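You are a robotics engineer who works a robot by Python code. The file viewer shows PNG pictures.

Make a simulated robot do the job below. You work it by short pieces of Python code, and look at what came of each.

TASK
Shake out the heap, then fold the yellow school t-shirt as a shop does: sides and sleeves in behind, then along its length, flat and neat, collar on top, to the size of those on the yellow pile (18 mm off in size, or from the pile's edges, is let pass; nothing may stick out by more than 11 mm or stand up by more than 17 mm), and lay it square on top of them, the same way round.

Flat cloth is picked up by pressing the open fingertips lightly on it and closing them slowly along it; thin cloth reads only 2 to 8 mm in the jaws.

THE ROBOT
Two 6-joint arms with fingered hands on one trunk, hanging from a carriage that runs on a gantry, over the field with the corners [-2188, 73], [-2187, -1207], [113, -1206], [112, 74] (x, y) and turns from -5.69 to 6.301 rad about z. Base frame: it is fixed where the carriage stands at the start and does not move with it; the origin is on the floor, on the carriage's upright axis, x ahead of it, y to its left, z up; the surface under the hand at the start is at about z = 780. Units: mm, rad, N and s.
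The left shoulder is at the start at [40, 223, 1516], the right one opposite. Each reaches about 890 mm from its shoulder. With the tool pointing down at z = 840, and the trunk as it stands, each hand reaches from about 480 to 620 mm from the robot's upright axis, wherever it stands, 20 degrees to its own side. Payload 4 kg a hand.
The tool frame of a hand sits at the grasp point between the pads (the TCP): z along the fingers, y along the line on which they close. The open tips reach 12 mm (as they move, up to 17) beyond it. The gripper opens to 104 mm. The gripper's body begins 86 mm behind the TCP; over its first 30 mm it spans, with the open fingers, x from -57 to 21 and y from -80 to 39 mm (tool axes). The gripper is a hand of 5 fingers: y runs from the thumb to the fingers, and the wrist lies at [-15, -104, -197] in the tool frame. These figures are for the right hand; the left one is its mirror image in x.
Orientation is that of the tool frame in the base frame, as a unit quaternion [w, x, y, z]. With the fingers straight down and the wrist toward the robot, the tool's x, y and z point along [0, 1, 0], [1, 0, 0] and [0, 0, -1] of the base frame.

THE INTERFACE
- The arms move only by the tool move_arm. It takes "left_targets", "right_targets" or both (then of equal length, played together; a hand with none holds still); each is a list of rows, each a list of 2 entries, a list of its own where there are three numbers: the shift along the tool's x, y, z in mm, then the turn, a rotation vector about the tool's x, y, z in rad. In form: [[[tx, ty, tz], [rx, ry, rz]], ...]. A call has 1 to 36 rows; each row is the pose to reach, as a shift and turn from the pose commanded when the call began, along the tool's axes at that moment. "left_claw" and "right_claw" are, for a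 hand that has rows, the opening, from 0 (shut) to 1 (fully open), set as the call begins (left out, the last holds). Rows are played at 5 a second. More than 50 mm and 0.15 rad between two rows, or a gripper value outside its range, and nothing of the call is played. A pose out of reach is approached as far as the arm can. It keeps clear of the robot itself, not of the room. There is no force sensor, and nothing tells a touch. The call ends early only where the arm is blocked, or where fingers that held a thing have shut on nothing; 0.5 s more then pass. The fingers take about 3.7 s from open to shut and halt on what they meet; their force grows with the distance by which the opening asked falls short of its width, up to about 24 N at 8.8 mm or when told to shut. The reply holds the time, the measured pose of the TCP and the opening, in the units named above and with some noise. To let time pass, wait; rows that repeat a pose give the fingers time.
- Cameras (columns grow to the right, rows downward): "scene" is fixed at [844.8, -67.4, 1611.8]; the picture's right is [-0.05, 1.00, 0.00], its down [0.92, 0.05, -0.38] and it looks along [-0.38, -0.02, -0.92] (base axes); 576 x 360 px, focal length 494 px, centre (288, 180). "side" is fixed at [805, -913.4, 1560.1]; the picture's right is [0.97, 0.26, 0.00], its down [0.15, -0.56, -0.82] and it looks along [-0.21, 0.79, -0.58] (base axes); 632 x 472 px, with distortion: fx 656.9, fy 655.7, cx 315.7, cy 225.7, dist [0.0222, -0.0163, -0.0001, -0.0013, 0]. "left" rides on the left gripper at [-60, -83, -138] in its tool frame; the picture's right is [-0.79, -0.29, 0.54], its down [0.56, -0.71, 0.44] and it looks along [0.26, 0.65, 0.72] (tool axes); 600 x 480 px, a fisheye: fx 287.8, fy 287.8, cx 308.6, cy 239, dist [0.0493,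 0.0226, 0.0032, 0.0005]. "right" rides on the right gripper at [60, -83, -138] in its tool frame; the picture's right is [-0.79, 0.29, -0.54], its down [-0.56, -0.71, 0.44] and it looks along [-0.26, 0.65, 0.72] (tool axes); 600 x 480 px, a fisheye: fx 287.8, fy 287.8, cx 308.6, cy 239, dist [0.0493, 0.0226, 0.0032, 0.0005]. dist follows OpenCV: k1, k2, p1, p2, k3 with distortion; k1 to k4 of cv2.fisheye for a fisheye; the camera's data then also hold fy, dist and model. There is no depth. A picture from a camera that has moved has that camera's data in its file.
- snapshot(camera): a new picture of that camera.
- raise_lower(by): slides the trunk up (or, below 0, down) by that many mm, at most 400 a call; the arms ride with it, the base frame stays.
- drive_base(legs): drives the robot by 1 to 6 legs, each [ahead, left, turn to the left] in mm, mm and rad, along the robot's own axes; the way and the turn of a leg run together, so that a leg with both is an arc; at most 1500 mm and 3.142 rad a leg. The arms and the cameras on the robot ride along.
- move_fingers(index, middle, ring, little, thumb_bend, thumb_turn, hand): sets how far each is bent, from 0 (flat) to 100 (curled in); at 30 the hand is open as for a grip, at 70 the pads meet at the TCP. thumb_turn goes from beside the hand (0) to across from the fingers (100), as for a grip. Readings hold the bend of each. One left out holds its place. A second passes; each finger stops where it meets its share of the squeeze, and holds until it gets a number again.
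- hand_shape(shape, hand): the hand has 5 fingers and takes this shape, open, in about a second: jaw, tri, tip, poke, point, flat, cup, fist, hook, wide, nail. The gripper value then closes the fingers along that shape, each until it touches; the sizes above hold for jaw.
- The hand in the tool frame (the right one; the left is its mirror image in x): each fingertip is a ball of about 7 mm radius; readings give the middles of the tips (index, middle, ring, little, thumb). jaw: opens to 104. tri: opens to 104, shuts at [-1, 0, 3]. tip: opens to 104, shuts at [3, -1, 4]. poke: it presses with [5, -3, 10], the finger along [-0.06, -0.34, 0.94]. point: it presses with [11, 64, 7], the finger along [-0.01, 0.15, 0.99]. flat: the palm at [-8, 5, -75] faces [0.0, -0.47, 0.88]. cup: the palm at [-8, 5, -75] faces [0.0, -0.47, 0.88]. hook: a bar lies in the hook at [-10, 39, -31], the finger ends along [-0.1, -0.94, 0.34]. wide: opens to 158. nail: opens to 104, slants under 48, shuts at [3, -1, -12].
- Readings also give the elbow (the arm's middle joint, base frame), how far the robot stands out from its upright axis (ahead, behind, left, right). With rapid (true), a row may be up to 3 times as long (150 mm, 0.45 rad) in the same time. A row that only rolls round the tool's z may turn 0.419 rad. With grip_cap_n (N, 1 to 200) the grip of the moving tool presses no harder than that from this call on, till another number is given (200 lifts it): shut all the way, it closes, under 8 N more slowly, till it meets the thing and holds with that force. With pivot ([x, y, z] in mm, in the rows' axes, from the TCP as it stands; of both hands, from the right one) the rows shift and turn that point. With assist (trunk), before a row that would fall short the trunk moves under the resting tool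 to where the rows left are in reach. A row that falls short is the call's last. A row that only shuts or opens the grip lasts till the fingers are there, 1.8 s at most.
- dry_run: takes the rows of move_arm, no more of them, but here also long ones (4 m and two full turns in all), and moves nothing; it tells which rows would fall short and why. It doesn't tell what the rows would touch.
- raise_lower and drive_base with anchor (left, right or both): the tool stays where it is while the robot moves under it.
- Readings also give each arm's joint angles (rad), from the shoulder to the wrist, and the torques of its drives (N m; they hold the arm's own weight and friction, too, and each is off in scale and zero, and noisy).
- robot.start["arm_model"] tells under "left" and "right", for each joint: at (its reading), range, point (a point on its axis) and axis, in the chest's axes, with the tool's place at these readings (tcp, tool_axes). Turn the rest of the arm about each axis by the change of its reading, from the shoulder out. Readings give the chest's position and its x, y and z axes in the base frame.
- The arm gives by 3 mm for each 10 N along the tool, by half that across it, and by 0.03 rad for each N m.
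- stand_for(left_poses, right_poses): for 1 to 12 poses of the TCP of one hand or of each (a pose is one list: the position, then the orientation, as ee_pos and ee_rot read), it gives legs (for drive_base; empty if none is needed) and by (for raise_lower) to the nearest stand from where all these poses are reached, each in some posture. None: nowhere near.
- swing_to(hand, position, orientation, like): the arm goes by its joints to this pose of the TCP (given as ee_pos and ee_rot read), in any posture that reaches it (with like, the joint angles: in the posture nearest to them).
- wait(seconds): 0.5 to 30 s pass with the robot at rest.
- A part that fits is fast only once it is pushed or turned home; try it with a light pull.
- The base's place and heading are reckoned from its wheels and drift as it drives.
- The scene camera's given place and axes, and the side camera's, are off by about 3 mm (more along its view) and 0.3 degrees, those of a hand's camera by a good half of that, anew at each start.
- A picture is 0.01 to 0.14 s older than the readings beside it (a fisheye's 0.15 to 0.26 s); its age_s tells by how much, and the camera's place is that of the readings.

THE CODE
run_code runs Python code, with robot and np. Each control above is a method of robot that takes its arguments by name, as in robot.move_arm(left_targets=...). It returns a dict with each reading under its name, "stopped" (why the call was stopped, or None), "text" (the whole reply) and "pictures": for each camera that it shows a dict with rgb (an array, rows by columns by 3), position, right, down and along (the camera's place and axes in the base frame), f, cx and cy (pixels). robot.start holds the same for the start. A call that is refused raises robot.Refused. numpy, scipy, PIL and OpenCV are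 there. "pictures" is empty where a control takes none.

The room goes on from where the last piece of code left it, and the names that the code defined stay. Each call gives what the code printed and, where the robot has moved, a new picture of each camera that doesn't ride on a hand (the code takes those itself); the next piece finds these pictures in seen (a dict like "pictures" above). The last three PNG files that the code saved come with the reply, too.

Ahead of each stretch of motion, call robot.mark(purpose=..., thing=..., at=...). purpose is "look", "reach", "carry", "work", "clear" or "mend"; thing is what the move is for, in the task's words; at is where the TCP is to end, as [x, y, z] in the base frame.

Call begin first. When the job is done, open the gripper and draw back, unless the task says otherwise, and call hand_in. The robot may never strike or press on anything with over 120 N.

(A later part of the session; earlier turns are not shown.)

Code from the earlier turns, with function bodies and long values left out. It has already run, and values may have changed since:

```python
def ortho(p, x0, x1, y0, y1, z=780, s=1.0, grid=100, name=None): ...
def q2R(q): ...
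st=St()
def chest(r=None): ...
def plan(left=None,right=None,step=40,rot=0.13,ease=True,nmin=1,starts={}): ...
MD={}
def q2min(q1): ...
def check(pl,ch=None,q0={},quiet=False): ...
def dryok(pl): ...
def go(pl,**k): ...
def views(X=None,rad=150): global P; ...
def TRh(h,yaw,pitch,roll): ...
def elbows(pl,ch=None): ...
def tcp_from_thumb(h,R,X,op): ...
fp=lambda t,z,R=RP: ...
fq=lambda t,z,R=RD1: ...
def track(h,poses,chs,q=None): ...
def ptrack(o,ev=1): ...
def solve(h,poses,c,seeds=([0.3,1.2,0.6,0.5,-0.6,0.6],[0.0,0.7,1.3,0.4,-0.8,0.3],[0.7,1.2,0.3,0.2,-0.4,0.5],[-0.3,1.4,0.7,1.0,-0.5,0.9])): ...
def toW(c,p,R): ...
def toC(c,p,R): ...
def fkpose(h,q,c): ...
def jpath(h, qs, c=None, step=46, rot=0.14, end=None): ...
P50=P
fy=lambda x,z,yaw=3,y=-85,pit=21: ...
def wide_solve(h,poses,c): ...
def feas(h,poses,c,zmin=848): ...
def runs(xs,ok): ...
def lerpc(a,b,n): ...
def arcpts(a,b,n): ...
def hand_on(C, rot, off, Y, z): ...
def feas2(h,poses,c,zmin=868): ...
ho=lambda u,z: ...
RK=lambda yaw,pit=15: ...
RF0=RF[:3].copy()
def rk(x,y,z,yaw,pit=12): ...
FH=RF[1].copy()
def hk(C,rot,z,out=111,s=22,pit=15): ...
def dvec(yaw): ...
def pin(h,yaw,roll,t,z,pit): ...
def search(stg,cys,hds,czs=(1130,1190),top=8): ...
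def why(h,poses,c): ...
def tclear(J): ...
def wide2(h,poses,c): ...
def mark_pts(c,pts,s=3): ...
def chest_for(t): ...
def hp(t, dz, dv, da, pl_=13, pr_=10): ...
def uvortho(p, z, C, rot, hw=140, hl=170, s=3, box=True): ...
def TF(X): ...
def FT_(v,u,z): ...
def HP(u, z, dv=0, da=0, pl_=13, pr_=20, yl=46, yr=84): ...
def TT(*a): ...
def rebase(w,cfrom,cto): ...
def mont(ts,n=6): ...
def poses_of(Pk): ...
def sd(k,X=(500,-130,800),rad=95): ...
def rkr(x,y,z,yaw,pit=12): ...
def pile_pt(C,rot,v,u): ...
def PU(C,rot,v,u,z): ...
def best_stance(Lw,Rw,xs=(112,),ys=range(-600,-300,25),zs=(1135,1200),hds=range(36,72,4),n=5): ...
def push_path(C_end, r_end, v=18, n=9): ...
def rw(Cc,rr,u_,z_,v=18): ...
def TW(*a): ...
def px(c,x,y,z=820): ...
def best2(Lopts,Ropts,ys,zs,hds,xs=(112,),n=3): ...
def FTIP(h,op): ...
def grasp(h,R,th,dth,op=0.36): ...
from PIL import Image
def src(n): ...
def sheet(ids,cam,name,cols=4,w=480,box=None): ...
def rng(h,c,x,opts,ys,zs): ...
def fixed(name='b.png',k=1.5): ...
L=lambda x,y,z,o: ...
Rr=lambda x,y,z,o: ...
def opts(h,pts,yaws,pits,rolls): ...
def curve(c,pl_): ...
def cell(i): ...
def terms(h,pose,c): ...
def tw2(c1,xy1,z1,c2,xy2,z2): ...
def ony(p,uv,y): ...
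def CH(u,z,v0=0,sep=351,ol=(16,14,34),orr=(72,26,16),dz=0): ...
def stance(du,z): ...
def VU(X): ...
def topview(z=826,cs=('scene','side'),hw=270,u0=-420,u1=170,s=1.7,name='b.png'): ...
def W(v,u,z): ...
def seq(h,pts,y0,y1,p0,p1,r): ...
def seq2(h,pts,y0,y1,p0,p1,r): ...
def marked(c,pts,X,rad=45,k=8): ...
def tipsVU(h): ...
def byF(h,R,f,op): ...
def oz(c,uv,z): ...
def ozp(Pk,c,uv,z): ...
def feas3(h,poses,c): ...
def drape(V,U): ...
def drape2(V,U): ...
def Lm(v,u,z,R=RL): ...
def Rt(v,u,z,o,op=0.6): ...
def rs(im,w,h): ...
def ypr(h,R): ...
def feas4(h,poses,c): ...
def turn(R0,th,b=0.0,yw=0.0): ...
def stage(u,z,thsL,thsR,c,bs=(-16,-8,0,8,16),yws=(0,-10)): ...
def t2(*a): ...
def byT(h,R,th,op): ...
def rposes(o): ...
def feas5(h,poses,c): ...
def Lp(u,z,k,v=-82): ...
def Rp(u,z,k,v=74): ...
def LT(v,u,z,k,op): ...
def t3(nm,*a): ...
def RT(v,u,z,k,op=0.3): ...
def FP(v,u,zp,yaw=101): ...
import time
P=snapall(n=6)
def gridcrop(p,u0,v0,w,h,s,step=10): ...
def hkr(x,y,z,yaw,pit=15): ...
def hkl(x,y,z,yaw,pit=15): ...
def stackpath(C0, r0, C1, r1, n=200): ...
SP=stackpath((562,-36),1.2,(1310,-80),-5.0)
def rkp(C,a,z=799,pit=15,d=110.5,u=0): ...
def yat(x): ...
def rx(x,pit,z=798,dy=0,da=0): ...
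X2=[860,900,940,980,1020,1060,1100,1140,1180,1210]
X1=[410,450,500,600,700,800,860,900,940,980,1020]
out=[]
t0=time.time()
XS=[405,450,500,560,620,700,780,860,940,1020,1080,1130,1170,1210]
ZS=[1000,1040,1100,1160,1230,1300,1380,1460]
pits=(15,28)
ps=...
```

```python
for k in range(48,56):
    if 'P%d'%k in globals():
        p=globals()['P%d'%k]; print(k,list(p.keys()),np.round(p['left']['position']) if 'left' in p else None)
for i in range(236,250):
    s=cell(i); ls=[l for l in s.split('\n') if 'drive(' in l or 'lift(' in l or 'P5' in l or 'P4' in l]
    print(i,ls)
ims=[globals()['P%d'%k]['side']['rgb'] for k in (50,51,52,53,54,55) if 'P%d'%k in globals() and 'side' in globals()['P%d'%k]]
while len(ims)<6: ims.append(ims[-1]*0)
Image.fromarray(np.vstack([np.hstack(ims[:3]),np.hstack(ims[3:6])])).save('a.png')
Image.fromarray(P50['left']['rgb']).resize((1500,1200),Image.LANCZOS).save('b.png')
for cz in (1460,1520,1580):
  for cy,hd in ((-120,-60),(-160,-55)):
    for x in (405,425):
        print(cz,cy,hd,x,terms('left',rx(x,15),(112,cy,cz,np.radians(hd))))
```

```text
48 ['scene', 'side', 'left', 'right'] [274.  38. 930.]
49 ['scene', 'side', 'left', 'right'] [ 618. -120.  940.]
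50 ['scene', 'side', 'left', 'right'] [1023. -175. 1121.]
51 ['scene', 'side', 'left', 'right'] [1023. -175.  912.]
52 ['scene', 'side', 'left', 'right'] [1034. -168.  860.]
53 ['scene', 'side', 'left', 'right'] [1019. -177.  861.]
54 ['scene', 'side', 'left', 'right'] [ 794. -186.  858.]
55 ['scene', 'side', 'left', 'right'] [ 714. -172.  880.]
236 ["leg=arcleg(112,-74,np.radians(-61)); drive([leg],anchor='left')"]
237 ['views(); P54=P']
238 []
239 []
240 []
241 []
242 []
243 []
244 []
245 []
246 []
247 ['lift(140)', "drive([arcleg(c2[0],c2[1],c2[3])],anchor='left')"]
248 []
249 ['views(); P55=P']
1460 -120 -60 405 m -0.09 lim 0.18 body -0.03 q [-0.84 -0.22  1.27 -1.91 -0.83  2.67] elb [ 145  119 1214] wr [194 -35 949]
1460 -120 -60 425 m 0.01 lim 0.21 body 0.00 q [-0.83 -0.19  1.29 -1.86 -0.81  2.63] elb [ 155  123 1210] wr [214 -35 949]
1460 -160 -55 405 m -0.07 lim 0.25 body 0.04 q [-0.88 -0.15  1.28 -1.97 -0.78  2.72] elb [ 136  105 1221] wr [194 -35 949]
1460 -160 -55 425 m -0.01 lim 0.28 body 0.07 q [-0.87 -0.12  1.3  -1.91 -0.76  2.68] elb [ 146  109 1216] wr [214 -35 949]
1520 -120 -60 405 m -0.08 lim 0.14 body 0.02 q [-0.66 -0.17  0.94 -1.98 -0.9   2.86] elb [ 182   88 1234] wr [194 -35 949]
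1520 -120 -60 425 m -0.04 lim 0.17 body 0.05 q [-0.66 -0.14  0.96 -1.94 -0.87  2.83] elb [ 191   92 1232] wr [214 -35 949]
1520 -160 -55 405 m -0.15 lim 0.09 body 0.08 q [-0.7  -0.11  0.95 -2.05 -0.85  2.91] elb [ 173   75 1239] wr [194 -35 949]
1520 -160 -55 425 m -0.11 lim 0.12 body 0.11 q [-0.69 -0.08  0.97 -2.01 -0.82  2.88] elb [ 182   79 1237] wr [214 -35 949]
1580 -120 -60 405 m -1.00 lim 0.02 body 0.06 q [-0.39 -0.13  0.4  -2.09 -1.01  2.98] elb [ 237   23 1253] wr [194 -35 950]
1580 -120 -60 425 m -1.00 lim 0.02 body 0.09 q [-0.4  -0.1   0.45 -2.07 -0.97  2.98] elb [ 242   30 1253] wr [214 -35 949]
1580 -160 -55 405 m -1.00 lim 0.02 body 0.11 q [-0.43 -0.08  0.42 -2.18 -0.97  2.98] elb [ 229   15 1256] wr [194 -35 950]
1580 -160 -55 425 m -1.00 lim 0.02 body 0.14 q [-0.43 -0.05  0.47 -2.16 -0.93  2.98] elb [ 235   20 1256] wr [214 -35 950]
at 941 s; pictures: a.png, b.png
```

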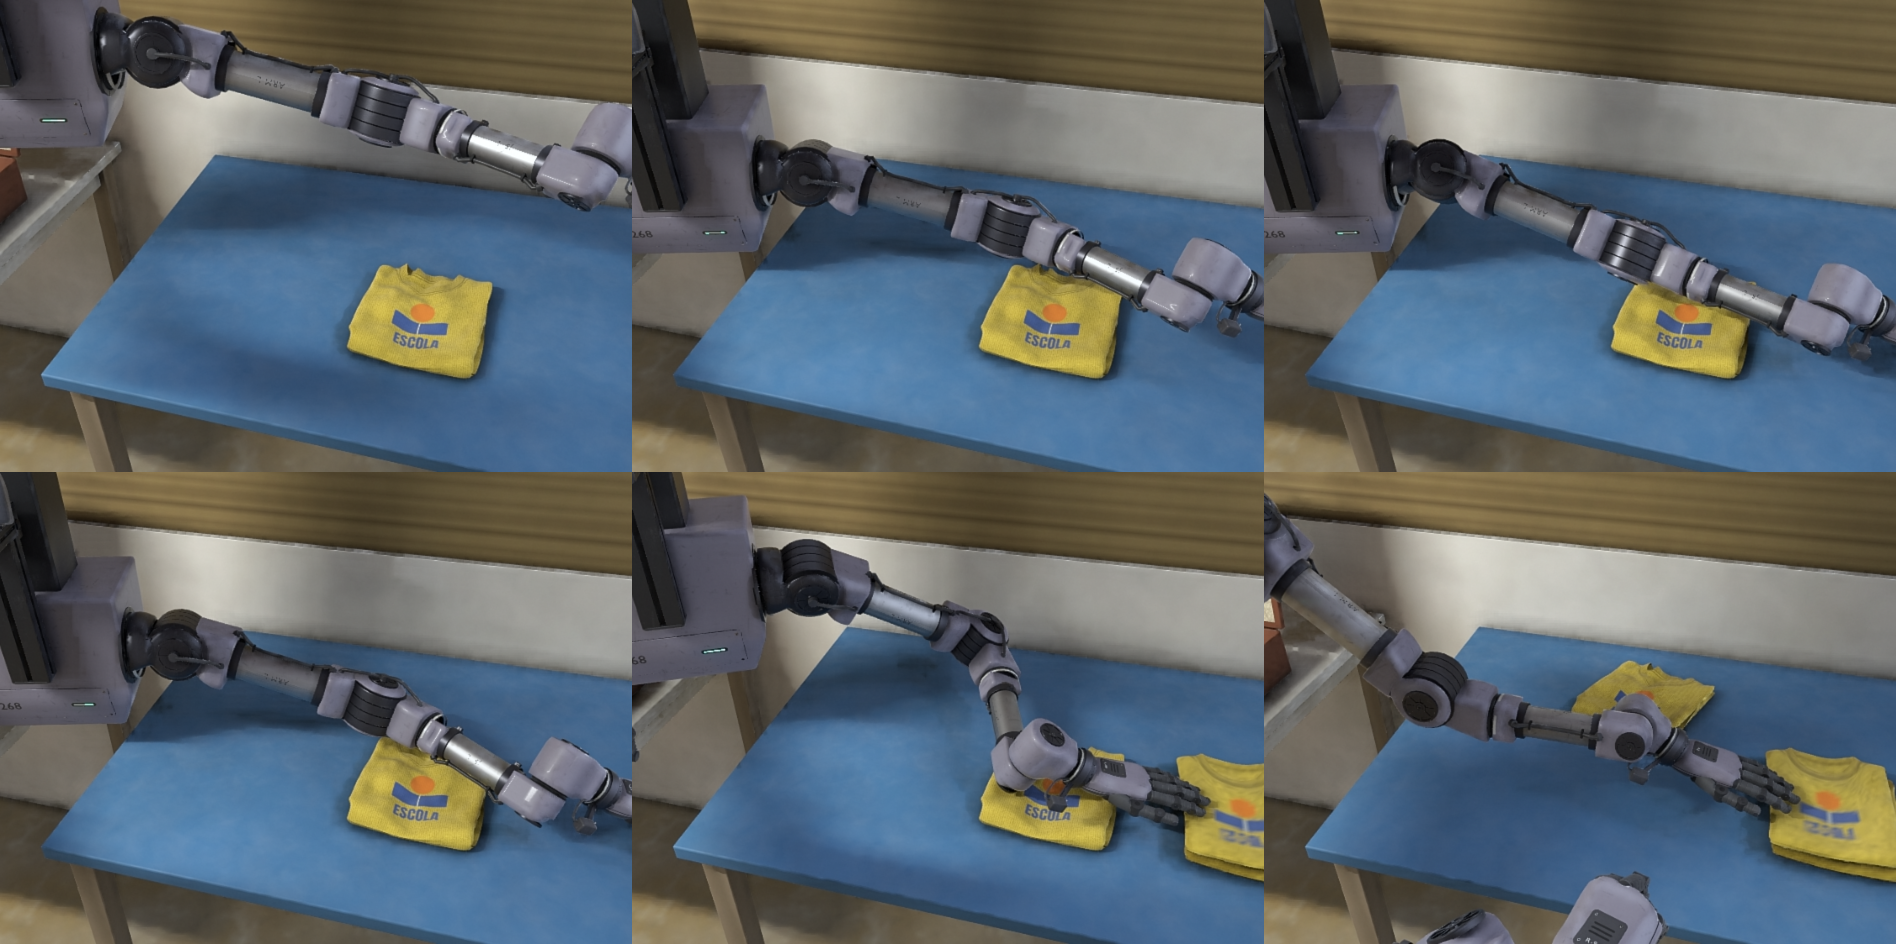

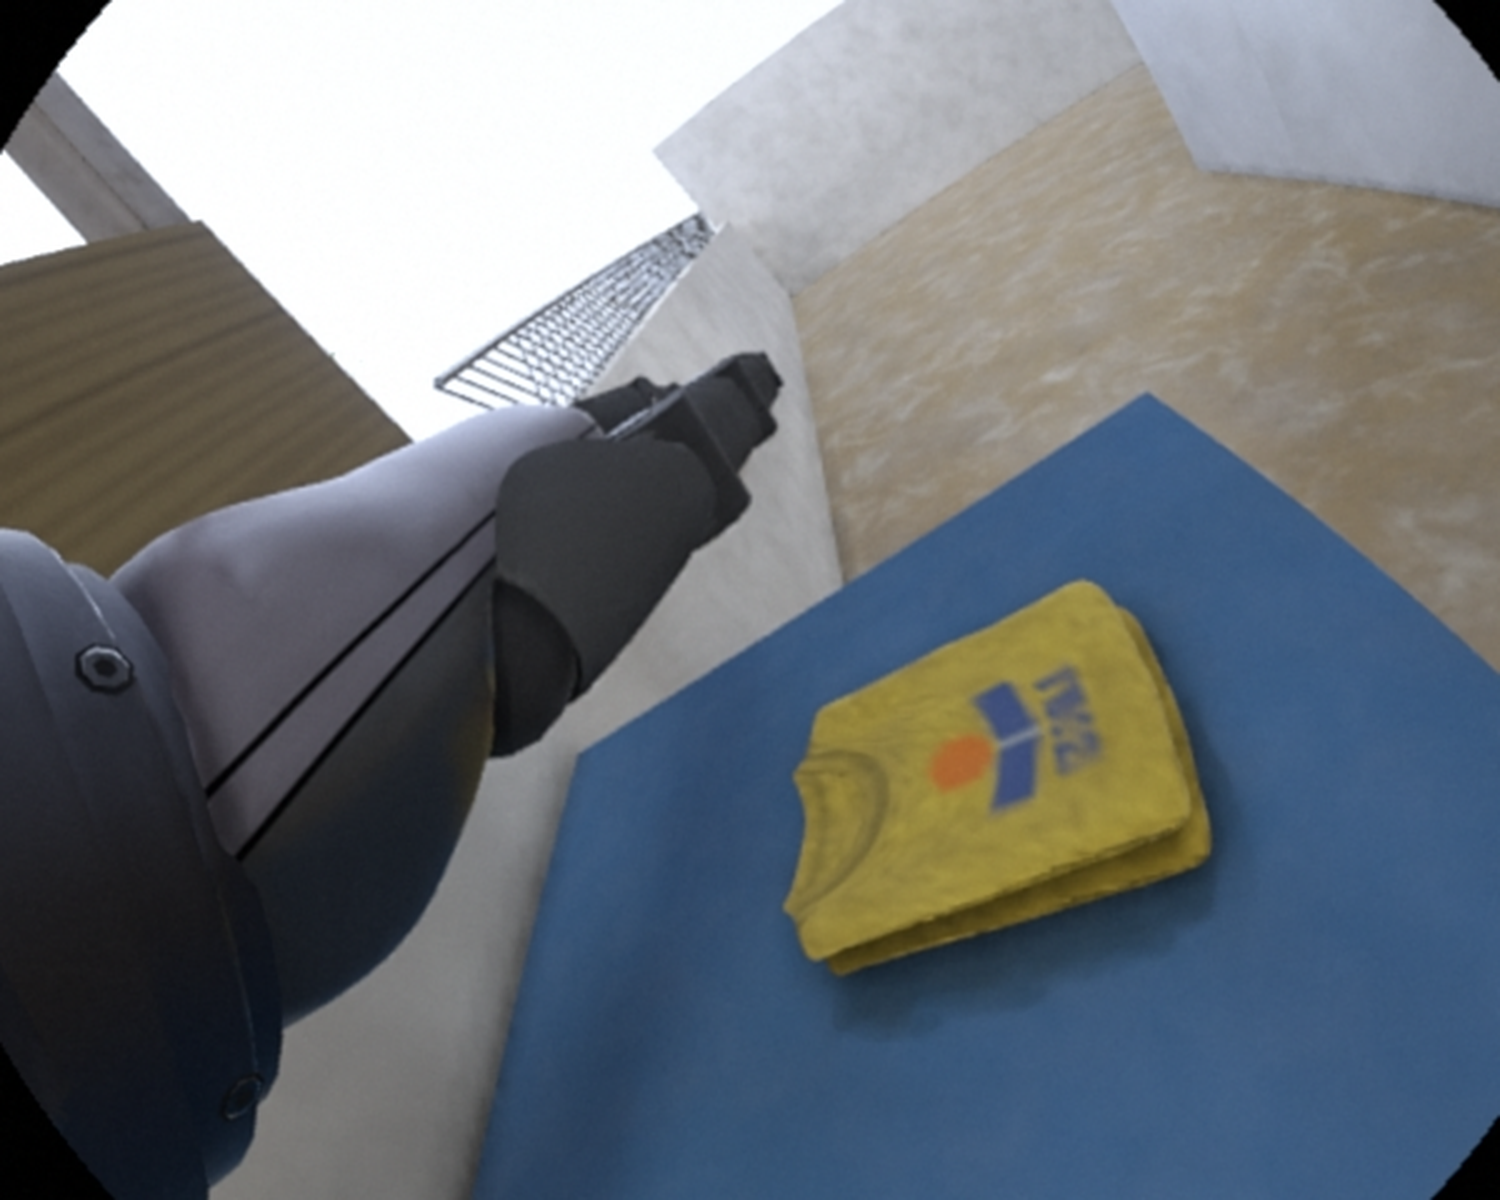

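```python
def feas6(h,poses,c):
    m,Q,J=feas2(h,poses,c); M=MD[h]; lim=np.minimum(Q-M['lo'],M['hi']-Q).min(1); el=J[:,2]; wr_=J[:,4]
    mar=np.minimum.reduce([lim,(Q[:,1]-q2min(Q[:,0]))*3,1.4-Q[:,1],Q[:,2]-0.3,-Q[:,4]-0.25,2.15-np.abs(Q[:,3]),(el[:,2]-860)/60,(el[:,0]+10)/100,(wr_[:,2]-836)/60])
    return np.where(m<=-1,-1,mar)
out=[]
for cy in range(-260,-60,20):
  for hd in range(-46,-68,-3):
    c=lambda z:(112,cy,z,np.radians(hd))
    s=max((feas6('left',[rx(418,15,860),rx(418,15,803),rx(470,15)],c(z)).min(),z) for z in (1340,1380,1420,1460))
    e=max((feas6('left',[rx(1150,20),rx(1180,24),rx(1210,28)],c(z)).min(),z) for z in (1000,1020,1040))
    mm=max((feas6('left',[rx(860,22),rx(940,22),rx(1020,20),rx(1100,18),rx(1150,20)],c(z)).min(),z) for z in (1140,1170,1200,1230))
    out.append((round(min(s[0],e[0],mm[0]),2),cy,hd,np.round(s,2).tolist(),np.round(mm,2).tolist(),np.round(e,2).tolist()))
out.sort(key=lambda a:-a[0])
for o in out[:10]: print(o)
out.sort(key=lambda a:-min(a[3][0],a[5][0]))
for o in out[:10]: print(o)
```

```text
(np.float64(-1.0), -260, -46, [0.05, 1460.0], [-1.0, 1230.0], [-1.0, 1040.0])
(np.float64(-1.0), -260, -49, [0.03, 1460.0], [-1.0, 1230.0], [-1.0, 1040.0])
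(np.float64(-1.0), -260, -52, [-1.0, 1460.0], [-1.0, 1230.0], [-1.0, 1040.0])
(np.float64(-1.0), -260, -55, [-1.0, 1460.0], [-1.0, 1230.0], [-1.0, 1040.0])
(np.float64(-1.0), -260, -58, [-1.0, 1460.0], [-1.0, 1230.0], [-1.0, 1040.0])
(np.float64(-1.0), -260, -61, [-1.0, 1460.0], [-1.0, 1230.0], [-1.0, 1040.0])
(np.float64(-1.0), -260, -64, [-1.0, 1460.0], [-1.0, 1230.0], [-1.0, 1040.0])
(np.float64(-1.0), -260, -67, [-1.0, 1460.0], [-1.0, 1230.0], [-1.0, 1040.0])
(np.float64(-1.0), -240, -46, [0.07, 1460.0], [-1.0, 1230.0], [-1.0, 1040.0])
(np.float64(-1.0), -240, -49, [0.05, 1460.0], [-1.0, 1230.0], [-1.0, 1040.0])
(np.float64(-1.0), -160, -61, [-0.03, 1460.0], [-1.0, 1230.0], [-0.02, 1040.0])
(np.float64(-1.0), -160, -58, [0.0, 1460.0], [-1.0, 1230.0], [-0.04, 1020.0])
(np.float64(-1.0), -140, -58, [-0.11, 1460.0], [-1.0, 1230.0], [0.15, 1000.0])
(np.float64(-1.0), -140, -61, [-0.13, 1460.0], [-1.0, 1230.0], [0.03, 1040.0])
(np.float64(-1.0), -180, -58, [0.08, 1460.0], [-1.0, 1230.0], [-0.2, 1000.0])
(np.float64(-1.0), -120, -58, [-0.21, 1460.0], [-1.0, 1230.0], [0.12, 1000.0])
(np.float64(-1.0), -120, -61, [-0.23, 1460.0], [-1.0, 1230.0], [-0.04, 1040.0])
(np.float64(-1.0), -100, -58, [-0.32, 1460.0], [-1.0, 1230.0], [0.04, 1000.0])
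(np.float64(-1.0), -100, -61, [-0.33, 1460.0], [-1.0, 1230.0], [0.17, 1000.0])
(np.float64(-1.0), -100, -64, [-0.34, 1460.0], [-1.0, 1230.0], [-0.2, 1040.0])
at 941 s; pictures: none, as the robot has not moved
```

```python
out=[]
for cz in (1235,1260):
 for cx in (0,30,60,90,112):
  for cy in range(-500,-300,30):
   for hd in range(12,-30,-6):
    c=(cx,cy,cz,np.radians(hd))
    m=feas6('left',[rx(412,15,860),rx(418,15,803),rx(470,15),rx(600,16),rx(700,18),rx(780,20),rx(840,22)],c)
    out.append((round(float(m[:6].min()),2),cx,cy,cz,hd,m.round(2).tolist()))
out.sort(key=lambda a:-a[0])
for o in out[:14]: print(o)
for cz in (1235,1260):
  for cy,hd in ((-60,-63),(-80,-62),(-60,-61)):
    print(cz,cy,hd,feas6('left',[rx(x,p) for x,p in ((740,20),(780,20),(840,22),(900,22),(960,22),(1020,20),(1080,18),(1120,16),(1135,16))],(112,cy,cz,np.radians(hd))).round(2))
for cz in (1010,1025,1040,1060):
  for cy,hd in ((-60,-63),(-80,-62),(-60,-61)):
    print(cz,cy,hd,feas6('left',[rx(x,p) for x,p in ((1120,16),(1135,16),(1150,18),(1180,22),(1200,26),(1210,28))],(112,cy,cz,np.radians(hd))).round(2))
```

```text
(-0.53, 0, -320, 1235, 12, [-0.39, -0.53, -0.2, 0.02, 0.21, 0.21, -1.0])
(-0.53, 30, -320, 1235, 12, [-0.36, -0.53, -0.19, 0.02, 0.11, 0.22, -1.0])
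(-0.53, 30, -320, 1260, -18, [-0.35, -0.53, -0.15, 0.39, 0.38, 0.32, 0.22])
(-0.57, 0, -320, 1235, -18, [-0.07, -0.57, -0.16, 0.47, 0.45, 0.38, 0.25])
(-0.6, 0, -320, 1260, 12, [-0.46, -0.6, -0.14, 0.05, 0.23, 0.07, -1.0])
(-0.6, 30, -320, 1260, 12, [-0.47, -0.6, -0.12, 0.06, 0.14, 0.23, -1.0])
(-0.6, 60, -320, 1260, 12, [-0.49, -0.6, -0.09, 0.07, 0.07, 0.23, 0.03])
(-0.62, 0, -320, 1260, -18, [-0.44, -0.62, -0.21, 0.41, 0.39, 0.3, 0.17])
(-0.64, 0, -350, 1235, 12, [-0.49, -0.64, -0.12, 0.28, 0.29, 0.21, -1.0])
(-0.66, 30, -350, 1235, 12, [-0.54, -0.66, -0.12, 0.3, 0.29, 0.28, -1.0])
(-0.67, 30, -350, 1260, -12, [-0.34, -0.67, -0.3, 0.41, 0.41, 0.34, 0.21])
(-0.69, 0, -350, 1260, 12, [-0.6, -0.69, -0.17, 0.29, 0.29, -0.01, -1.0])
(-0.7, 30, -350, 1260, 12, [-0.64, -0.7, -0.17, 0.32, 0.3, 0.26, -1.0])
(-0.72, 0, -350, 1235, -12, [0.05, -0.72, -0.32, 0.5, 0.48, 0.38, 0.24])
1235 -60 -63 [ 0.3   0.32  0.39  0.45  0.46  0.42  0.29  0.17 -1.  ]
1235 -80 -62 [ 0.24  0.26  0.33  0.4   0.43  0.39  0.26  0.16 -1.  ]
1235 -60 -61 [ 0.37  0.4   0.48  0.52  0.53  0.42  0.29  0.16 -1.  ]
1260 -60 -63 [ 0.35  0.39  0.47  0.56  0.49  0.35  0.2  -1.   -1.  ]
1260 -80 -62 [ 0.3   0.34  0.43  0.52  0.46  0.33  0.18 -0.08 -1.  ]
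1260 -60 -61 [ 0.41  0.45  0.54  0.61  0.48  0.35  0.2  -1.   -1.  ]
1010 -60 -63 [-0.13  0.18  0.26  0.3   0.33  0.16]
1010 -80 -62 [-1.   -0.29  0.23  0.32  0.33  0.18]
1010 -60 -61 [0.23 0.28 0.2  0.28 0.26 0.04]
1025 -60 -63 [0.08 0.21 0.28 0.38 0.28 0.07]
1025 -80 -62 [-0.14  0.18  0.26  0.37  0.29  0.09]
1025 -60 -61 [ 0.25  0.32  0.36  0.45  0.21 -1.  ]
1040 -60 -63 [ 0.13  0.23  0.3   0.4   0.22 -1.  ]
1040 -80 -62 [ 0.09  0.21  0.28  0.39  0.24 -0.06]
1040 -60 -61 [ 0.27  0.34  0.39  0.42  0.13 -1.  ]
1060 -60 -63 [ 0.19  0.27  0.33  0.38  0.1  -1.  ]
1060 -80 -62 [ 0.16  0.25  0.32  0.37  0.12 -1.  ]
1060 -60 -61 [ 0.31  0.37  0.41  0.37 -0.08 -1.  ]
at 941 s; pictures: none, as the robot has not moved
```

```python
out=[]
for cz in (1240,1280,1320):
 for cx in (30,70,112):
  for cy in range(-480,-260,30):
   for hd in range(6,-36,-6):
    c=(cx,cy,cz,np.radians(hd))
    m=feas5('left',[rx(412,15,860),rx(418,15,803),rx(470,15),rx(520,15),rx(600,16),rx(700,18),rx(780,20),rx(860,22),rx(920,22)],c)
    out.append((round(float(m[:7].min()),2),cx,cy,cz,hd,m.round(2).tolist()))
out.sort(key=lambda a:-a[0])
for cz in (1240,1280,1320):
    for o in [o for o in out if o[3]==cz][:6]: print(o)
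b=out[0]; c=(b[1],b[2],b[3],np.radians(b[4]))
for x in (418,470,520,600,780): print(terms('left',rx(x,15),c))
```

```text
(-0.69, 30, -300, 1240, 6, [-0.53, -0.69, -0.19, 0.03, 0.19, 0.24, 0.28, -1.0, -1.0])
(-0.75, 30, -300, 1240, -18, [-0.75, -0.73, -0.27, 0.24, 0.49, 0.47, 0.4, 0.26, 0.11])
(-0.81, 30, -330, 1240, 6, [-0.73, -0.81, -0.27, 0.22, 0.38, 0.36, 0.34, -1.0, -1.0])
(-0.81, 30, -270, 1240, -24, [-0.81, -0.66, -0.15, 0.32, 0.46, 0.47, 0.4, 0.28, 0.16])
(-0.82, 30, -330, 1240, -12, [-0.72, -0.82, -0.37, 0.11, 0.5, 0.49, 0.41, 0.24, -1.0])
(-0.9, 112, -360, 1240, 0, [-0.89, -0.9, -0.46, 0.02, 0.42, 0.58, 0.5, 0.36, 0.22])
(-0.43, 30, -330, 1280, -18, [-0.25, -0.43, -0.1, 0.31, 0.31, 0.31, 0.25, 0.12, -1.0])
(-0.61, 30, -360, 1280, -12, [-0.32, -0.61, -0.27, 0.15, 0.34, 0.34, 0.27, 0.11, -1.0])
(-0.72, 70, -330, 1280, -12, [-0.72, -0.67, -0.3, 0.14, 0.36, 0.37, 0.31, 0.18, 0.04])
(-0.73, 70, -300, 1280, 6, [-0.71, -0.73, -0.24, 0.1, 0.24, 0.24, 0.29, -0.0, -1.0])
(-0.75, 30, -300, 1280, 6, [-0.7, -0.75, -0.26, 0.1, 0.24, 0.27, 0.23, -1.0, -1.0])
(-0.75, 30, -270, 1280, -24, [-0.75, -0.56, -0.12, 0.36, 0.38, 0.35, 0.28, 0.14, -0.01])
(-0.23, 30, -270, 1320, -30, [-0.23, -0.07, 0.26, 0.29, 0.26, 0.2, 0.12, -0.03, -0.18])
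(-0.25, 70, -420, 1320, -6, [0.02, -0.25, -0.17, 0.11, 0.2, 0.24, 0.2, 0.07, -1.0])
(-0.32, 30, -300, 1320, -24, [-0.32, -0.22, 0.11, 0.23, 0.21, 0.19, 0.12, -0.03, -1.0])
(-0.32, 70, -360, 1320, -12, [-0.31, -0.32, -0.11, 0.14, 0.2, 0.22, 0.17, 0.05, -1.0])
(-0.33, 112, -420, 1320, 0, [-0.16, -0.33, -0.24, 0.16, 0.27, 0.31, 0.26, 0.13, -1.0])
(-0.35, 30, -450, 1320, -6, [0.08, -0.35, -0.22, 0.12, 0.21, 0.24, 0.17, -1.0, -1.0])
m 0.14 lim 0.15 body 0.42 q [-1.01  0.23  1.92 -1.23 -0.49  1.88] elb [ -16  105 1115] wr [207 -35 949]
m 0.26 lim 0.26 body 0.48 q [-0.89  0.29  1.91 -0.99 -0.53  1.68] elb [  19  107 1089] wr [259 -34 949]
m 0.29 lim 0.36 body 0.57 q [-0.79  0.38  1.88 -0.81 -0.54  1.57] elb [  62  118 1075] wr [309 -25 949]
m 0.28 lim 0.53 body 0.69 q [-0.62  0.5   1.78 -0.55 -0.53  1.39] elb [ 127  120 1056] wr [390 -13 949]
m 0.26 lim 0.90 body 0.69 q [-0.07  0.5   1.37 -0.05 -0.51  0.81] elb [ 267   42 1017] wr [570 -21 949]
at 941 s; pictures: none, as the robot has not moved
```

```python
for c in [(112,-280,1350,-24),(112,-300,1320,-24),(112,-300,1280,-24),(112,-330,1280,-12),(112,-400,1280,0),(112,-330,1240,-18)]:
    print(c); c=(*c[:3],np.radians(c[3]))
    for x,z,p in ((412,860,15),(418,803,15),(418,803,22),(470,798,15),(520,798,15),(860,798,18)): print('  ',x,z,p,terms('left',rx(x,p,z),c),feas5('left',[rx(x,p,z)],c).round(2))
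```

```text
(112, -280, 1350, -24)
   412 860 15 m -1.00 lim 0.02 body 0.38 q [-1.13  0.19  2.02 -1.52 -0.42  2.06] elb [  -2   86 1179] wr [ 223  -45 1009] [-1.]
   418 803 15 m 0.08 lim 0.08 body 0.39 q [-1.07  0.2   1.81 -1.7  -0.4   2.27] elb [   9   84 1162] wr [207 -35 954] [0.08]
   418 803 22 m -0.11 lim 0.11 body 0.40 q [-1.05  0.21  1.72 -2.01 -0.5   2.58] elb [  17   86 1155] wr [190 -37 927] [-0.11]
   470 798 15 m 0.13 lim 0.20 body 0.41 q [-0.96  0.22  1.8  -1.43 -0.38  2.01] elb [  35   80 1131] wr [259 -34 949] [0.13]
   520 798 15 m 0.12 lim 0.30 body 0.46 q [-0.85  0.27  1.79 -1.17 -0.37  1.77] elb [  66   84 1109] wr [309 -25 949] [0.12]
   860 798 18 m 0.10 lim 0.75 body 0.54 q [ 0.09  0.35  1.15 -0.12 -0.35  0.65] elb [ 341  -10 1030] wr [642 -26 938] [0.1]
(112, -300, 1320, -24)
   412 860 15 m -1.00 lim 0.02 body 0.51 q [-1.13  0.32  2.14 -1.44 -0.5   2.08] elb [  24  100 1154] wr [ 251  -57 1011] [-1.]
   418 803 15 m -1.00 lim 0.02 body 0.47 q [-1.13  0.28  1.91 -1.58 -0.44  2.23] elb [  16   91 1152] wr [216 -39 953] [-1.]
   418 803 22 m 0.01 lim 0.02 body 0.48 q [-1.13  0.29  1.82 -1.89 -0.53  2.53] elb [  18   93 1152] wr [190 -37 927] [0.01]
   470 798 15 m 0.11 lim 0.11 body 0.50 q [-1.04  0.31  1.9  -1.32 -0.43  1.97] elb [  37   91 1127] wr [259 -34 949] [0.11]
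   520 798 15 m 0.18 lim 0.22 body 0.56 q [-0.94  0.37  1.89 -1.07 -0.43  1.76] elb [  70   98 1105] wr [309 -25 949] [0.18]
   860 798 18 m 0.19 lim 0.82 body 0.61 q [ 0.04  0.42  1.29 -0.01 -0.44  0.62] elb [ 334   -2 1007] wr [642 -26 938] [0.19]
(112, -300, 1280, -24)
   412 860 15 m -1.00 lim 0.02 body 0.59 q [-1.13  0.4   2.31 -1.38 -0.6   2.06] elb [  44  122 1118] wr [ 271  -67 1022] [-1.]
   418 803 15 m -1.00 lim 0.02 body 0.49 q [-1.13  0.3   2.07 -1.45 -0.48  2.09] elb [  21   97 1113] wr [242 -51 953] [-1.]
   418 803 22 m -1.00 lim 0.02 body 0.51 q [-1.13  0.32  1.96 -1.77 -0.55  2.41] elb [  24  100 1114] wr [219 -50 924] [-1.]
   470 798 15 m 0.04 lim 0.04 body 0.52 q [-1.11  0.33  2.06 -1.17 -0.48  1.82] elb [  29  101 1109] wr [259 -34 949] [0.04]
   520 798 15 m 0.14 lim 0.14 body 0.61 q [-1.01  0.42  2.05 -0.93 -0.51  1.64] elb [  67  116 1086] wr [309 -25 949] [0.14]
   860 798 18 m 0.31 lim 0.87 body 0.66 q [ 0.    0.47  1.44  0.03 -0.56  0.64] elb [330  17 973] wr [642 -26 938] [0.31]
(112, -330, 1280, -12)
   412 860 15 m -1.00 lim 0.02 body 0.66 q [-1.13  0.47  2.28 -1.06 -0.48  1.66] elb [ -28   89 1123] wr [ 233  -42 1015] [-1.]
   418 803 15 m -0.16 lim 0.04 body 0.55 q [-1.11  0.36  2.07 -1.15 -0.34  1.71] elb [ -46   57 1110] wr [207 -35 954] [-0.36]
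   418 803 22 m 0.01 lim 0.05 body 0.64 q [-1.1   0.45  1.96 -1.67 -0.41  2.29] elb [ -29   81 1114] wr [190 -37 927] [-0.19]
   470 798 15 m 0.02 lim 0.21 body 0.47 q [-0.94  0.28  2.1  -0.65 -0.39  1.12] elb [ -28   23 1061] wr [259 -34 949] [-0.18]
   520 798 15 m 0.23 lim 0.35 body 0.51 q [-0.8   0.32  2.1  -0.4  -0.48  0.9 ] elb [  11   31 1032] wr [309 -25 949] [0.21]
   860 798 18 m 0.35 lim 0.67 body 0.46 q [ 0.26  0.27  1.29  0.18 -0.6   0.19] elb [327 -54 967] wr [642 -26 938] [0.35]
(112, -400, 1280, 0)
   412 860 15 m -1.00 lim 0.02 body 1.25 q [-1.13  1.06  2.19 -1.04 -0.58  2.05] elb [  13  123 1181] wr [ 227  -35 1019] [-1.]
   418 803 15 m -0.45 lim 0.19 body 0.72 q [-0.97  0.53  2.07 -0.6  -0.28  1.19] elb [ -75   -3 1087] wr [207 -35 954] [-0.65]
   418 803 22 m -0.16 lim 0.17 body 0.91 q [-0.98  0.72  1.89 -1.62 -0.29  2.39] elb [ -46   50 1110] wr [190 -37 927] [-0.36]
   470 798 15 m -0.15 lim 0.38 body 0.62 q [-0.77  0.43  2.1  -0.12 -0.43  0.63] elb [ -45  -33 1035] wr [259 -34 949] [-0.35]
   520 798 15 m 0.27 lim 0.45 body 0.62 q [-0.61  0.43  2.07  0.08 -0.53  0.45] elb [  -3  -33 1007] wr [309 -25 949] [0.07]
   860 798 18 m 0.33 lim 0.57 body 0.43 q [ 0.51  0.17  1.01  0.41 -0.58 -0.22] elb [ 343 -118  998] wr [642 -26 938] [0.33]
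(112, -330, 1240, -18)
   412 860 15 m -1.00 lim 0.02 body 1.24 q [-1.13  1.05  2.44 -1.99 -1.69  2.63] elb [ 177  198 1140] wr [ 266  -76 1023] [-1.]
   418 803 15 m -1.00 lim 0.02 body 0.75 q [-1.13  0.56  2.22 -1.28 -0.58  2.03] elb [  36  120 1088] wr [260 -53 961] [-1.]
   418 803 22 m -1.00 lim 0.02 body 0.72 q [-1.13  0.53  2.1  -1.58 -0.6   2.3 ] elb [  29  114 1086] wr [238 -52 928] [-1.]
   470 798 15 m -1.00 lim 0.02 body 0.71 q [-1.13  0.52  2.19 -0.97 -0.55  1.71] elb [  27  112 1086] wr [265 -36 949] [-1.]
   520 798 15 m 0.12 lim 0.12 body 0.80 q [-1.03  0.61  2.18 -0.76 -0.58  1.56] elb [  64  127 1070] wr [309 -25 949] [0.12]
   860 798 18 m 0.43 lim 0.85 body 0.63 q [ 0.11  0.44  1.5   0.18 -0.68  0.42] elb [325  -9 934] wr [642 -26 938] [0.43]
at 941 s; pictures: none, as the robot has not moved
```

```python
out=[]; t0=time.time()
XP=[(412,15,860),(418,15,803),(470,15,798),(520,15,798),(600,16,798),(680,16,798),(740,16,798),(800,16,798),(860,16,798)]
ps=[rx(x,p,z) for x,p,z in XP]
for cz in (1160,1200,1240,1280,1320):
 for cx in (70,112):
  for cy in range(-720,-400,40):
   for hd in range(54,-18,-8):
    c=(cx,cy,cz,np.radians(hd)); m=feas5('left',ps,c)
    k=0
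    while k<len(m) and m[k]>0.05: k+=1
    out.append((k,round(float(m[:max(k,1)].min()),2),cx,cy,cz,hd,m.round(2).tolist()))
out.sort(key=lambda a:(-a[0],-a[1]))
for cz in (1160,1200,1240,1280,1320):
    for o in [o for o in out if o[4]==cz][:4]: print(o)
print(time.time()-t0)
```

```text
(6, 0.17, 70, -520, 1160, 38, [0.27, 0.17, 0.36, 0.3, 0.24, 0.18, -1.0, -1.0, -1.0])
(6, 0.15, 112, -560, 1160, 46, [0.44, 0.45, 0.35, 0.28, 0.21, 0.15, -1.0, -1.0, -1.0])
(6, 0.07, 70, -560, 1160, 38, [0.12, 0.07, 0.47, 0.4, 0.32, 0.25, -1.0, -1.0, -1.0])
(5, 0.34, 112, -640, 1160, 46, [0.42, 0.43, 0.51, 0.43, 0.34, -1.0, -1.0, -1.0, -1.0])
(7, 0.05, 112, -480, 1200, 38, [0.13, 0.07, 0.33, 0.16, 0.05, 0.07, 0.11, -1.0, -1.0])
(6, 0.17, 112, -560, 1200, 46, [0.42, 0.38, 0.36, 0.29, 0.22, 0.17, -1.0, -1.0, -1.0])
(6, 0.07, 70, -520, 1200, 38, [0.14, 0.07, 0.37, 0.31, 0.25, 0.2, -1.0, -1.0, -1.0])
(5, 0.35, 112, -640, 1200, 46, [0.37, 0.41, 0.5, 0.43, 0.35, -1.0, -1.0, -1.0, -1.0])
(6, 0.08, 112, -520, 1240, 46, [0.4, 0.38, 0.2, 0.08, 0.09, 0.12, -1.0, -1.0, -1.0])
(5, 0.3, 112, -600, 1240, 46, [0.31, 0.36, 0.44, 0.37, 0.3, -1.0, -1.0, -1.0, -1.0])
(5, 0.24, 112, -560, 1240, 46, [0.34, 0.34, 0.36, 0.3, 0.24, -1.0, -1.0, -1.0, -1.0])
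(5, 0.2, 70, -560, 1240, 46, [0.38, 0.35, 0.29, 0.25, 0.2, -1.0, -1.0, -1.0, -1.0])
(5, 0.25, 112, -560, 1280, 46, [0.29, 0.33, 0.37, 0.31, 0.25, -1.0, -1.0, -1.0, -1.0])
(5, 0.15, 112, -600, 1280, 46, [0.29, 0.37, 0.44, 0.38, 0.15, -1.0, -1.0, -1.0, -1.0])
(5, 0.13, 112, -520, 1280, 46, [0.34, 0.33, 0.24, 0.13, 0.17, -1.0, -1.0, -1.0, -1.0])
(5, 0.06, 70, -520, 1280, 46, [0.26, 0.28, 0.07, 0.06, 0.16, -1.0, -1.0, -1.0, -1.0])
(5, 0.21, 112, -560, 1320, 46, [0.27, 0.35, 0.38, 0.32, 0.21, -1.0, -1.0, -1.0, -1.0])
(5, 0.19, 112, -520, 1320, 46, [0.28, 0.32, 0.28, 0.19, 0.2, -1.0, -1.0, -1.0, -1.0])
(4, 0.35, 112, -640, 1320, 46, [0.38, 0.53, 0.49, 0.35, -1.0, -1.0, -1.0, -1.0, -1.0])
(4, 0.3, 70, -600, 1320, 46, [0.3, 0.39, 0.38, 0.34, -1.0, -1.0, -1.0, -1.0, -1.0])
9.950552463531494
at 941 s; pictures: none, as the robot has not moved
```

```python
c0=chest()
for x,p,z in XP[:6]+[(640,16,798)]: print(x,terms('left',rx(x,p,z),c0),feas5('left',[rx(x,p,z)],c0).round(2))
Lw=[(np.array([395,60,905.]),TRh('left',35,22,28)),rk(408,-28,862,2,15),rk(414,-36,815,1.5,15)]
Rw=[hkr(600,-120,900,100,21),hkr(565,40,900,94,20),hkr(553,134,885,92,19),hkr(551,143,850,92,18),hkr(551,143,813,92,18)]
pl=plan(left=Lw,right=Rw,step=44,rot=0.13); check(pl); print(dryok(pl))
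for (a,Ra),(b,Rb) in zip(pl['left'],pl['right']): print((a+Ra@RF0[1]).round(),(a+Ra@np.array([-41,56,-47.])).round(),(b+Rb@(FH*[-1,1,1])).round(),(b+Rb@np.array([41,56,-47.])).round())
elbows(pl)
c1=(112,-60,1240,np.radians(-61))
for xx in (570,600):
    print(xx); o=track('left',[rx(xx,16,808)]*9,arcpts((112,c0[1],1240,c0[3]),c1,9),q=st.qend['left']); ptrack(o)
print([np.round(a,2) for a in arcpts((112,c0[1],1240,c0[3]),c1,9)])
```

```text
412 m 0.02 lim 0.20 body 0.01 q [ 0.31 -0.2   2.05  0.49 -1.71 -0.57] elb [  94 -288  848] wr [ 201  -35 1011] [0.02]
418 m -0.00 lim 0.21 body -0.00 q [ 0.24 -0.19  1.94  0.49 -1.56 -0.66] elb [  79 -304  839] wr [207 -35 954] [-0.]
470 m -0.26 lim 0.11 body -0.09 q [ 0.32 -0.29  1.78  0.39 -1.49 -0.71] elb [ 121 -306  857] wr [259 -34 949] [-0.26]
520 m -0.32 lim 0.06 body -0.11 q [ 0.43 -0.34  1.59  0.36 -1.42 -0.73] elb [ 151 -292  878] wr [309 -25 949] [-0.32]
600 m -0.25 lim 0.02 body -0.08 q [ 0.62 -0.38  1.24  0.36 -1.24 -0.76] elb [ 191 -263  917] wr [387 -13 945] [-0.25]
680 m -1.00 lim 0.02 body 0.01 q [ 0.89 -0.38  0.73  0.4  -0.97 -0.77] elb [ 226 -217  983] wr [455   1 942] [-1.]
640 m -1.00 lim 0.02 body -0.04 q [ 0.74 -0.38  1.02  0.38 -1.13 -0.77] elb [ 208 -241  944] wr [422  -5 944] [-1.]
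left n 13 maxerr 0.0  body 0.01@12 lim 0.22 |q5| 0.91 dq 0.13 elb y<-194 z>839 wr y<65 z>963 end [ 0.25 -0.18  1.97  0.5  -1.58 -0.64]
right n 13 maxerr 0.0  body 0.02@7 lim 0.04 |q5| 0.75 dq 0.22 elb y<-326 z>862 wr y<-56 z>960 end [ 0.99 -0.34  0.59  0.31 -0.75 -0.53]
True
[470. 148. 926.] [446. 121. 988.] [ 626. -191.  887.] [ 581. -207.  943.]
[461. 138. 925.] [440. 110. 988.] [ 613. -159.  896.] [ 566. -171.  953.]
[453. 126. 924.] [435.  96. 987.] [ 601. -122.  900.] [ 555. -130.  958.]
[447. 116. 922.] [432.  84. 986.] [590. -83. 900.] [543. -90. 958.]
[442. 107. 921.] [429.  74. 984.] [581. -44. 900.] [534. -49. 958.]
[438.  97. 919.] [426.  63. 982.] [573.  -5. 900.] [526.  -9. 958.]
[432.  80. 916.] [421.  44. 977.] [566.  35. 900.] [519.  32. 958.]
[424.  52. 906.] [413.  12. 966.] [560.  75. 898.] [514.  73. 956.]
[415.  18. 892.] [404. -25. 949.] [555. 113. 893.] [509. 112. 951.]
[409. -12. 876.] [397. -57. 931.] [553. 134. 885.] [506. 134. 943.]
[408. -28. 861.] [395. -77. 913.] [552. 139. 874.] [505. 140. 932.]
[410. -35. 829.] [397. -83. 882.] [551. 143. 833.] [505. 145. 891.]
[414. -36. 815.] [401. -84. 867.] [551. 143. 813.] [505. 145. 871.]
left elbow [[78, -206, 869], [72, -199, 870], [69, -195, 871], [68, -194, 871], [69, -194, 871], [70, -195, 871], [68, -200, 868], [67, -216, 860], [70, -240, 851], [77, -264, 846], [87, -279, 847], [80, -295, 841], [79, -300, 839]]
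right elbow [[511, -607, 878], [480, -561, 865], [444, -510, 862], [417, -466, 871], [397, -432, 886], [384, -404, 903], [377, -381, 923], [377, -360, 947], [383, -341, 975], [388, -330, 994], [390, -328, 999], [396, -327, 1005], [400, -326, 1008]]
570
  q [ 0.51 -0.33  1.22  0.43 -1.14 -0.85] e 0.0 body -0.06 elb [ 163 -270  971] wr [357 -17 955]
  q [ 0.4  -0.23  1.42  0.38 -1.1  -0.66] e 0.0 body -0.01 elb [ 128 -239  943] wr [357 -17 955]
  q [ 0.26 -0.13  1.61  0.3  -1.04 -0.43] e 0.0 body 0.06 elb [  94 -193  918] wr [357 -17 955]
  q [ 0.1  -0.03  1.79  0.18 -0.98 -0.17] e 0.0 body 0.16 elb [  65 -130  901] wr [357 -17 955]
  q [-0.09  0.05  1.94  0.01 -0.93  0.15] e 0.0 body 0.24 elb [ 48 -51 895] wr [357 -17 955]
  q [-0.3   0.12  2.07 -0.22 -0.89  0.52] e 0.0 body 0.31 elb [ 51  39 905] wr [357 -17 955]
  q [-0.53  0.13  2.17 -0.5  -0.9   0.89] e 0.0 body 0.32 elb [ 78 124 930] wr [357 -17 955]
  q [-0.75  0.05  2.23 -0.77 -0.92  1.21] e 0.0 body 0.24 elb [119 185 967] wr [357 -17 955]
  q [-0.94 -0.15  2.26 -1.04 -0.89  1.48] e 0.0 body 0.04 elb [ 157  214 1016] wr [357 -17 955]
600
  q [ 0.61 -0.34  1.05  0.44 -1.07 -0.87] e 0.0 body -0.05 elb [ 181 -254  991] wr [387 -13 955]
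  q [ 0.48 -0.24  1.28  0.38 -1.04 -0.67] e 0.0 body 0.01 elb [ 150 -226  959] wr [387 -13 955]
  q [ 0.35 -0.14  1.49  0.31 -1.01 -0.45] e 0.0 body 0.07 elb [ 120 -184  930] wr [387 -13 955]
  q [ 0.19 -0.03  1.68  0.2  -0.97 -0.19] e 0.0 body 0.16 elb [  93 -125  908] wr [387 -13 955]
  q [-0.    0.07  1.86  0.04 -0.93  0.13] e 0.0 body 0.26 elb [ 78 -48 897] wr [387 -13 955]
  q [-0.22  0.17  2.   -0.17 -0.9   0.51] e 0.0 body 0.36 elb [ 82  45 902] wr [387 -13 955]
  q [-0.47  0.22  2.12 -0.42 -0.92  0.91] e 0.0 body 0.41 elb [113 138 927] wr [387 -13 955]
  q [-0.7   0.19  2.21 -0.68 -0.97  1.26] e 0.0 body 0.38 elb [165 207 963] wr [387 -13 955]
  q [-0.91  0.02  2.25 -0.93 -0.99  1.51] e 0.0 body 0.21 elb [ 210  238 1005] wr [387 -13 955]
[array([ 112.  , -517.9 , 1240.  ,    0.91]), array([  60.7 , -474.  , 1240.  ,    0.66]), array([  21.67, -418.91, 1240.  ,    0.41]), array([  -2.73, -355.95, 1240.  ,    0.17]), array([ -11.03, -288.95, 1240.  ,   -0.08]), array([  -2.73, -221.95, 1240.  ,   -0.32]), array([  21.67, -158.99, 1240.  ,   -0.57]), array([  60.7 , -103.9 , 1240.  ,   -0.82]), array([ 112.  ,  -60.  , 1240.  ,   -1.06])]
at 941 s; pictures: scene, side
```

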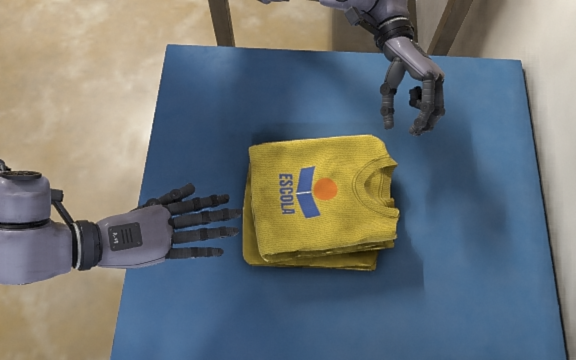

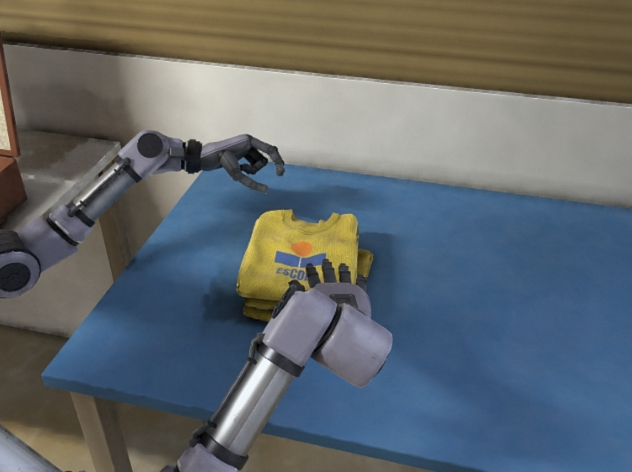

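```python
S1=(112,-566,1240,np.radians(46))
Lh=rebase(rk(405,-36,945,1.5,15),S1,chest())
Lw=[(np.array([385,75,905.]),TRh('left',38,22,30)),Lh]
Rw=[hkr(600,-120,900,100,21),hkr(567,40,900,95,21),hkr(555,132,887,93,20),hkr(552,143,850,92,18),hkr(552,143,813,92,18)]
pl=plan(left=Lw,right=Rw,step=44,rot=0.13); check(pl); elbows(pl)
robot.mark(purpose='mend',thing='yellow pile: square its upper shirt on the lower',at=[float(x) for x in Rw[-1][0]])
r=robot.move_fingers(index=46,middle=46,ring=44,little=34,hand='right'); st.r=r
r=robot.move_fingers(index=30,middle=30,ring=28,little=22,thumb_bend=70,thumb_turn=0,hand='left'); st.r=r
r=go(pl)
print(r['left_bend'],r['right_bend']); print(r['left_fingertips'],r['right_fingertips'])
def alltips(h): return np.array(st.r[h+'_fingertips'])@q2R(st.r[h+'_ee_rot']).T+st.r[h+'_ee_pos']
print(alltips('right').round(1)); print(alltips('left').round(1))
views(); P172=P
Image.fromarray(np.hstack([ortho(P['scene'],400,720,-190,190,z=812,s=3,grid=20),ortho(P['left'],400,720,-190,190,z=812,s=3,grid=20)])).save('b.png')
```

```text
left n 13 maxerr 0.0  body 0.23@0 lim 0.38 |q5| 0.90 dq 0.09 elb y<-184 z>845 wr y<67 z>962 end [ 0.3   0.16  2.04  0.74 -1.56 -0.38]
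right n 13 maxerr 0.0  body 0.04@6 lim 0.05 |q5| 0.75 dq 0.24 elb y<-326 z>863 wr y<-56 z>960 end [ 1.   -0.34  0.58  0.32 -0.75 -0.53]
left elbow [[79, -207, 869], [75, -201, 870], [71, -197, 870], [68, -194, 871], [66, -192, 871], [63, -190, 871], [60, -188, 871], [56, -185, 871], [48, -184, 869], [36, -187, 864], [22, -195, 857], [7, -206, 849], [-1, -213, 845]]
right elbow [[507, -602, 876], [472, -548, 863], [435, -496, 864], [411, -455, 875], [395, -423, 892], [385, -396, 911], [381, -372, 933], [384, -351, 961], [390, -333, 991], [393, -328, 1000], [395, -326, 1005], [398, -326, 1007], [401, -326, 1009]]
left n 13 maxerr 0.0  body 0.23@0 lim 0.38 |q5| 0.90 dq 0.09 elb y<-184 z>845 wr y<67 z>962 end [ 0.3   0.16  2.04  0.74 -1.56 -0.38]
right n 13 maxerr 0.0  body 0.04@6 lim 0.05 |q5| 0.75 dq 0.24 elb y<-326 z>863 wr y<-56 z>960 end [ 1.   -0.34  0.58  0.32 -0.75 -0.53]
t 946.6 stopped None chest [ 112.2   -517.7   1160.2      0.908]
  left [292.   19.7 854.8] err [-0.3  0.6  0.1] rot err 0.007 w 94.2 q [ 0.3   0.16  0.    2.05  0.74 -1.57 -0.38] elb [-1.0, -213.0, 845.0]
  right [541.4 106.  806.8] err [0.7 1.1 0.7] rot err 0.009 w 47.1 q [ 1.   -0.34  0.    0.58  0.32 -0.74 -0.54] elb [401.0, -326.0, 1009.0]
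[32.0, 30.0, 30.0, 44.0, 75.0, 0.0] [47.0, 46.0, 44.0, 34.0, 34.0, 1.0]
[[-11.1, 54.5, 4.6], [9.6, 58.2, 3.5], [31.8, 59.5, -0.6], [51.3, 44.3, -17.7], [-90.3, 16.0, -60.2]] [[9.2, 38.1, 3.6], [-10.1, 38.8, 3.4], [-30.6, 40.7, -0.3], [-54.0, 50.8, -15.1], [39.7, 56.0, -47.2]]
[[533.8 143.5 816.1]
 [553.1 143.6 815.1]
 [573.8 143.7 817.8]
 [598.5 148.  833.3]
 [507.2 145.  872. ]]
[[346.8  18.6 865.1]
 [346.6  39.7 865.6]
 [342.9  61.8 868.3]
 [320.7  78.6 879.5]
 [306.6 -64.7 923.3]]
at 947 s; pictures: scene, side, a.png, b.png
```

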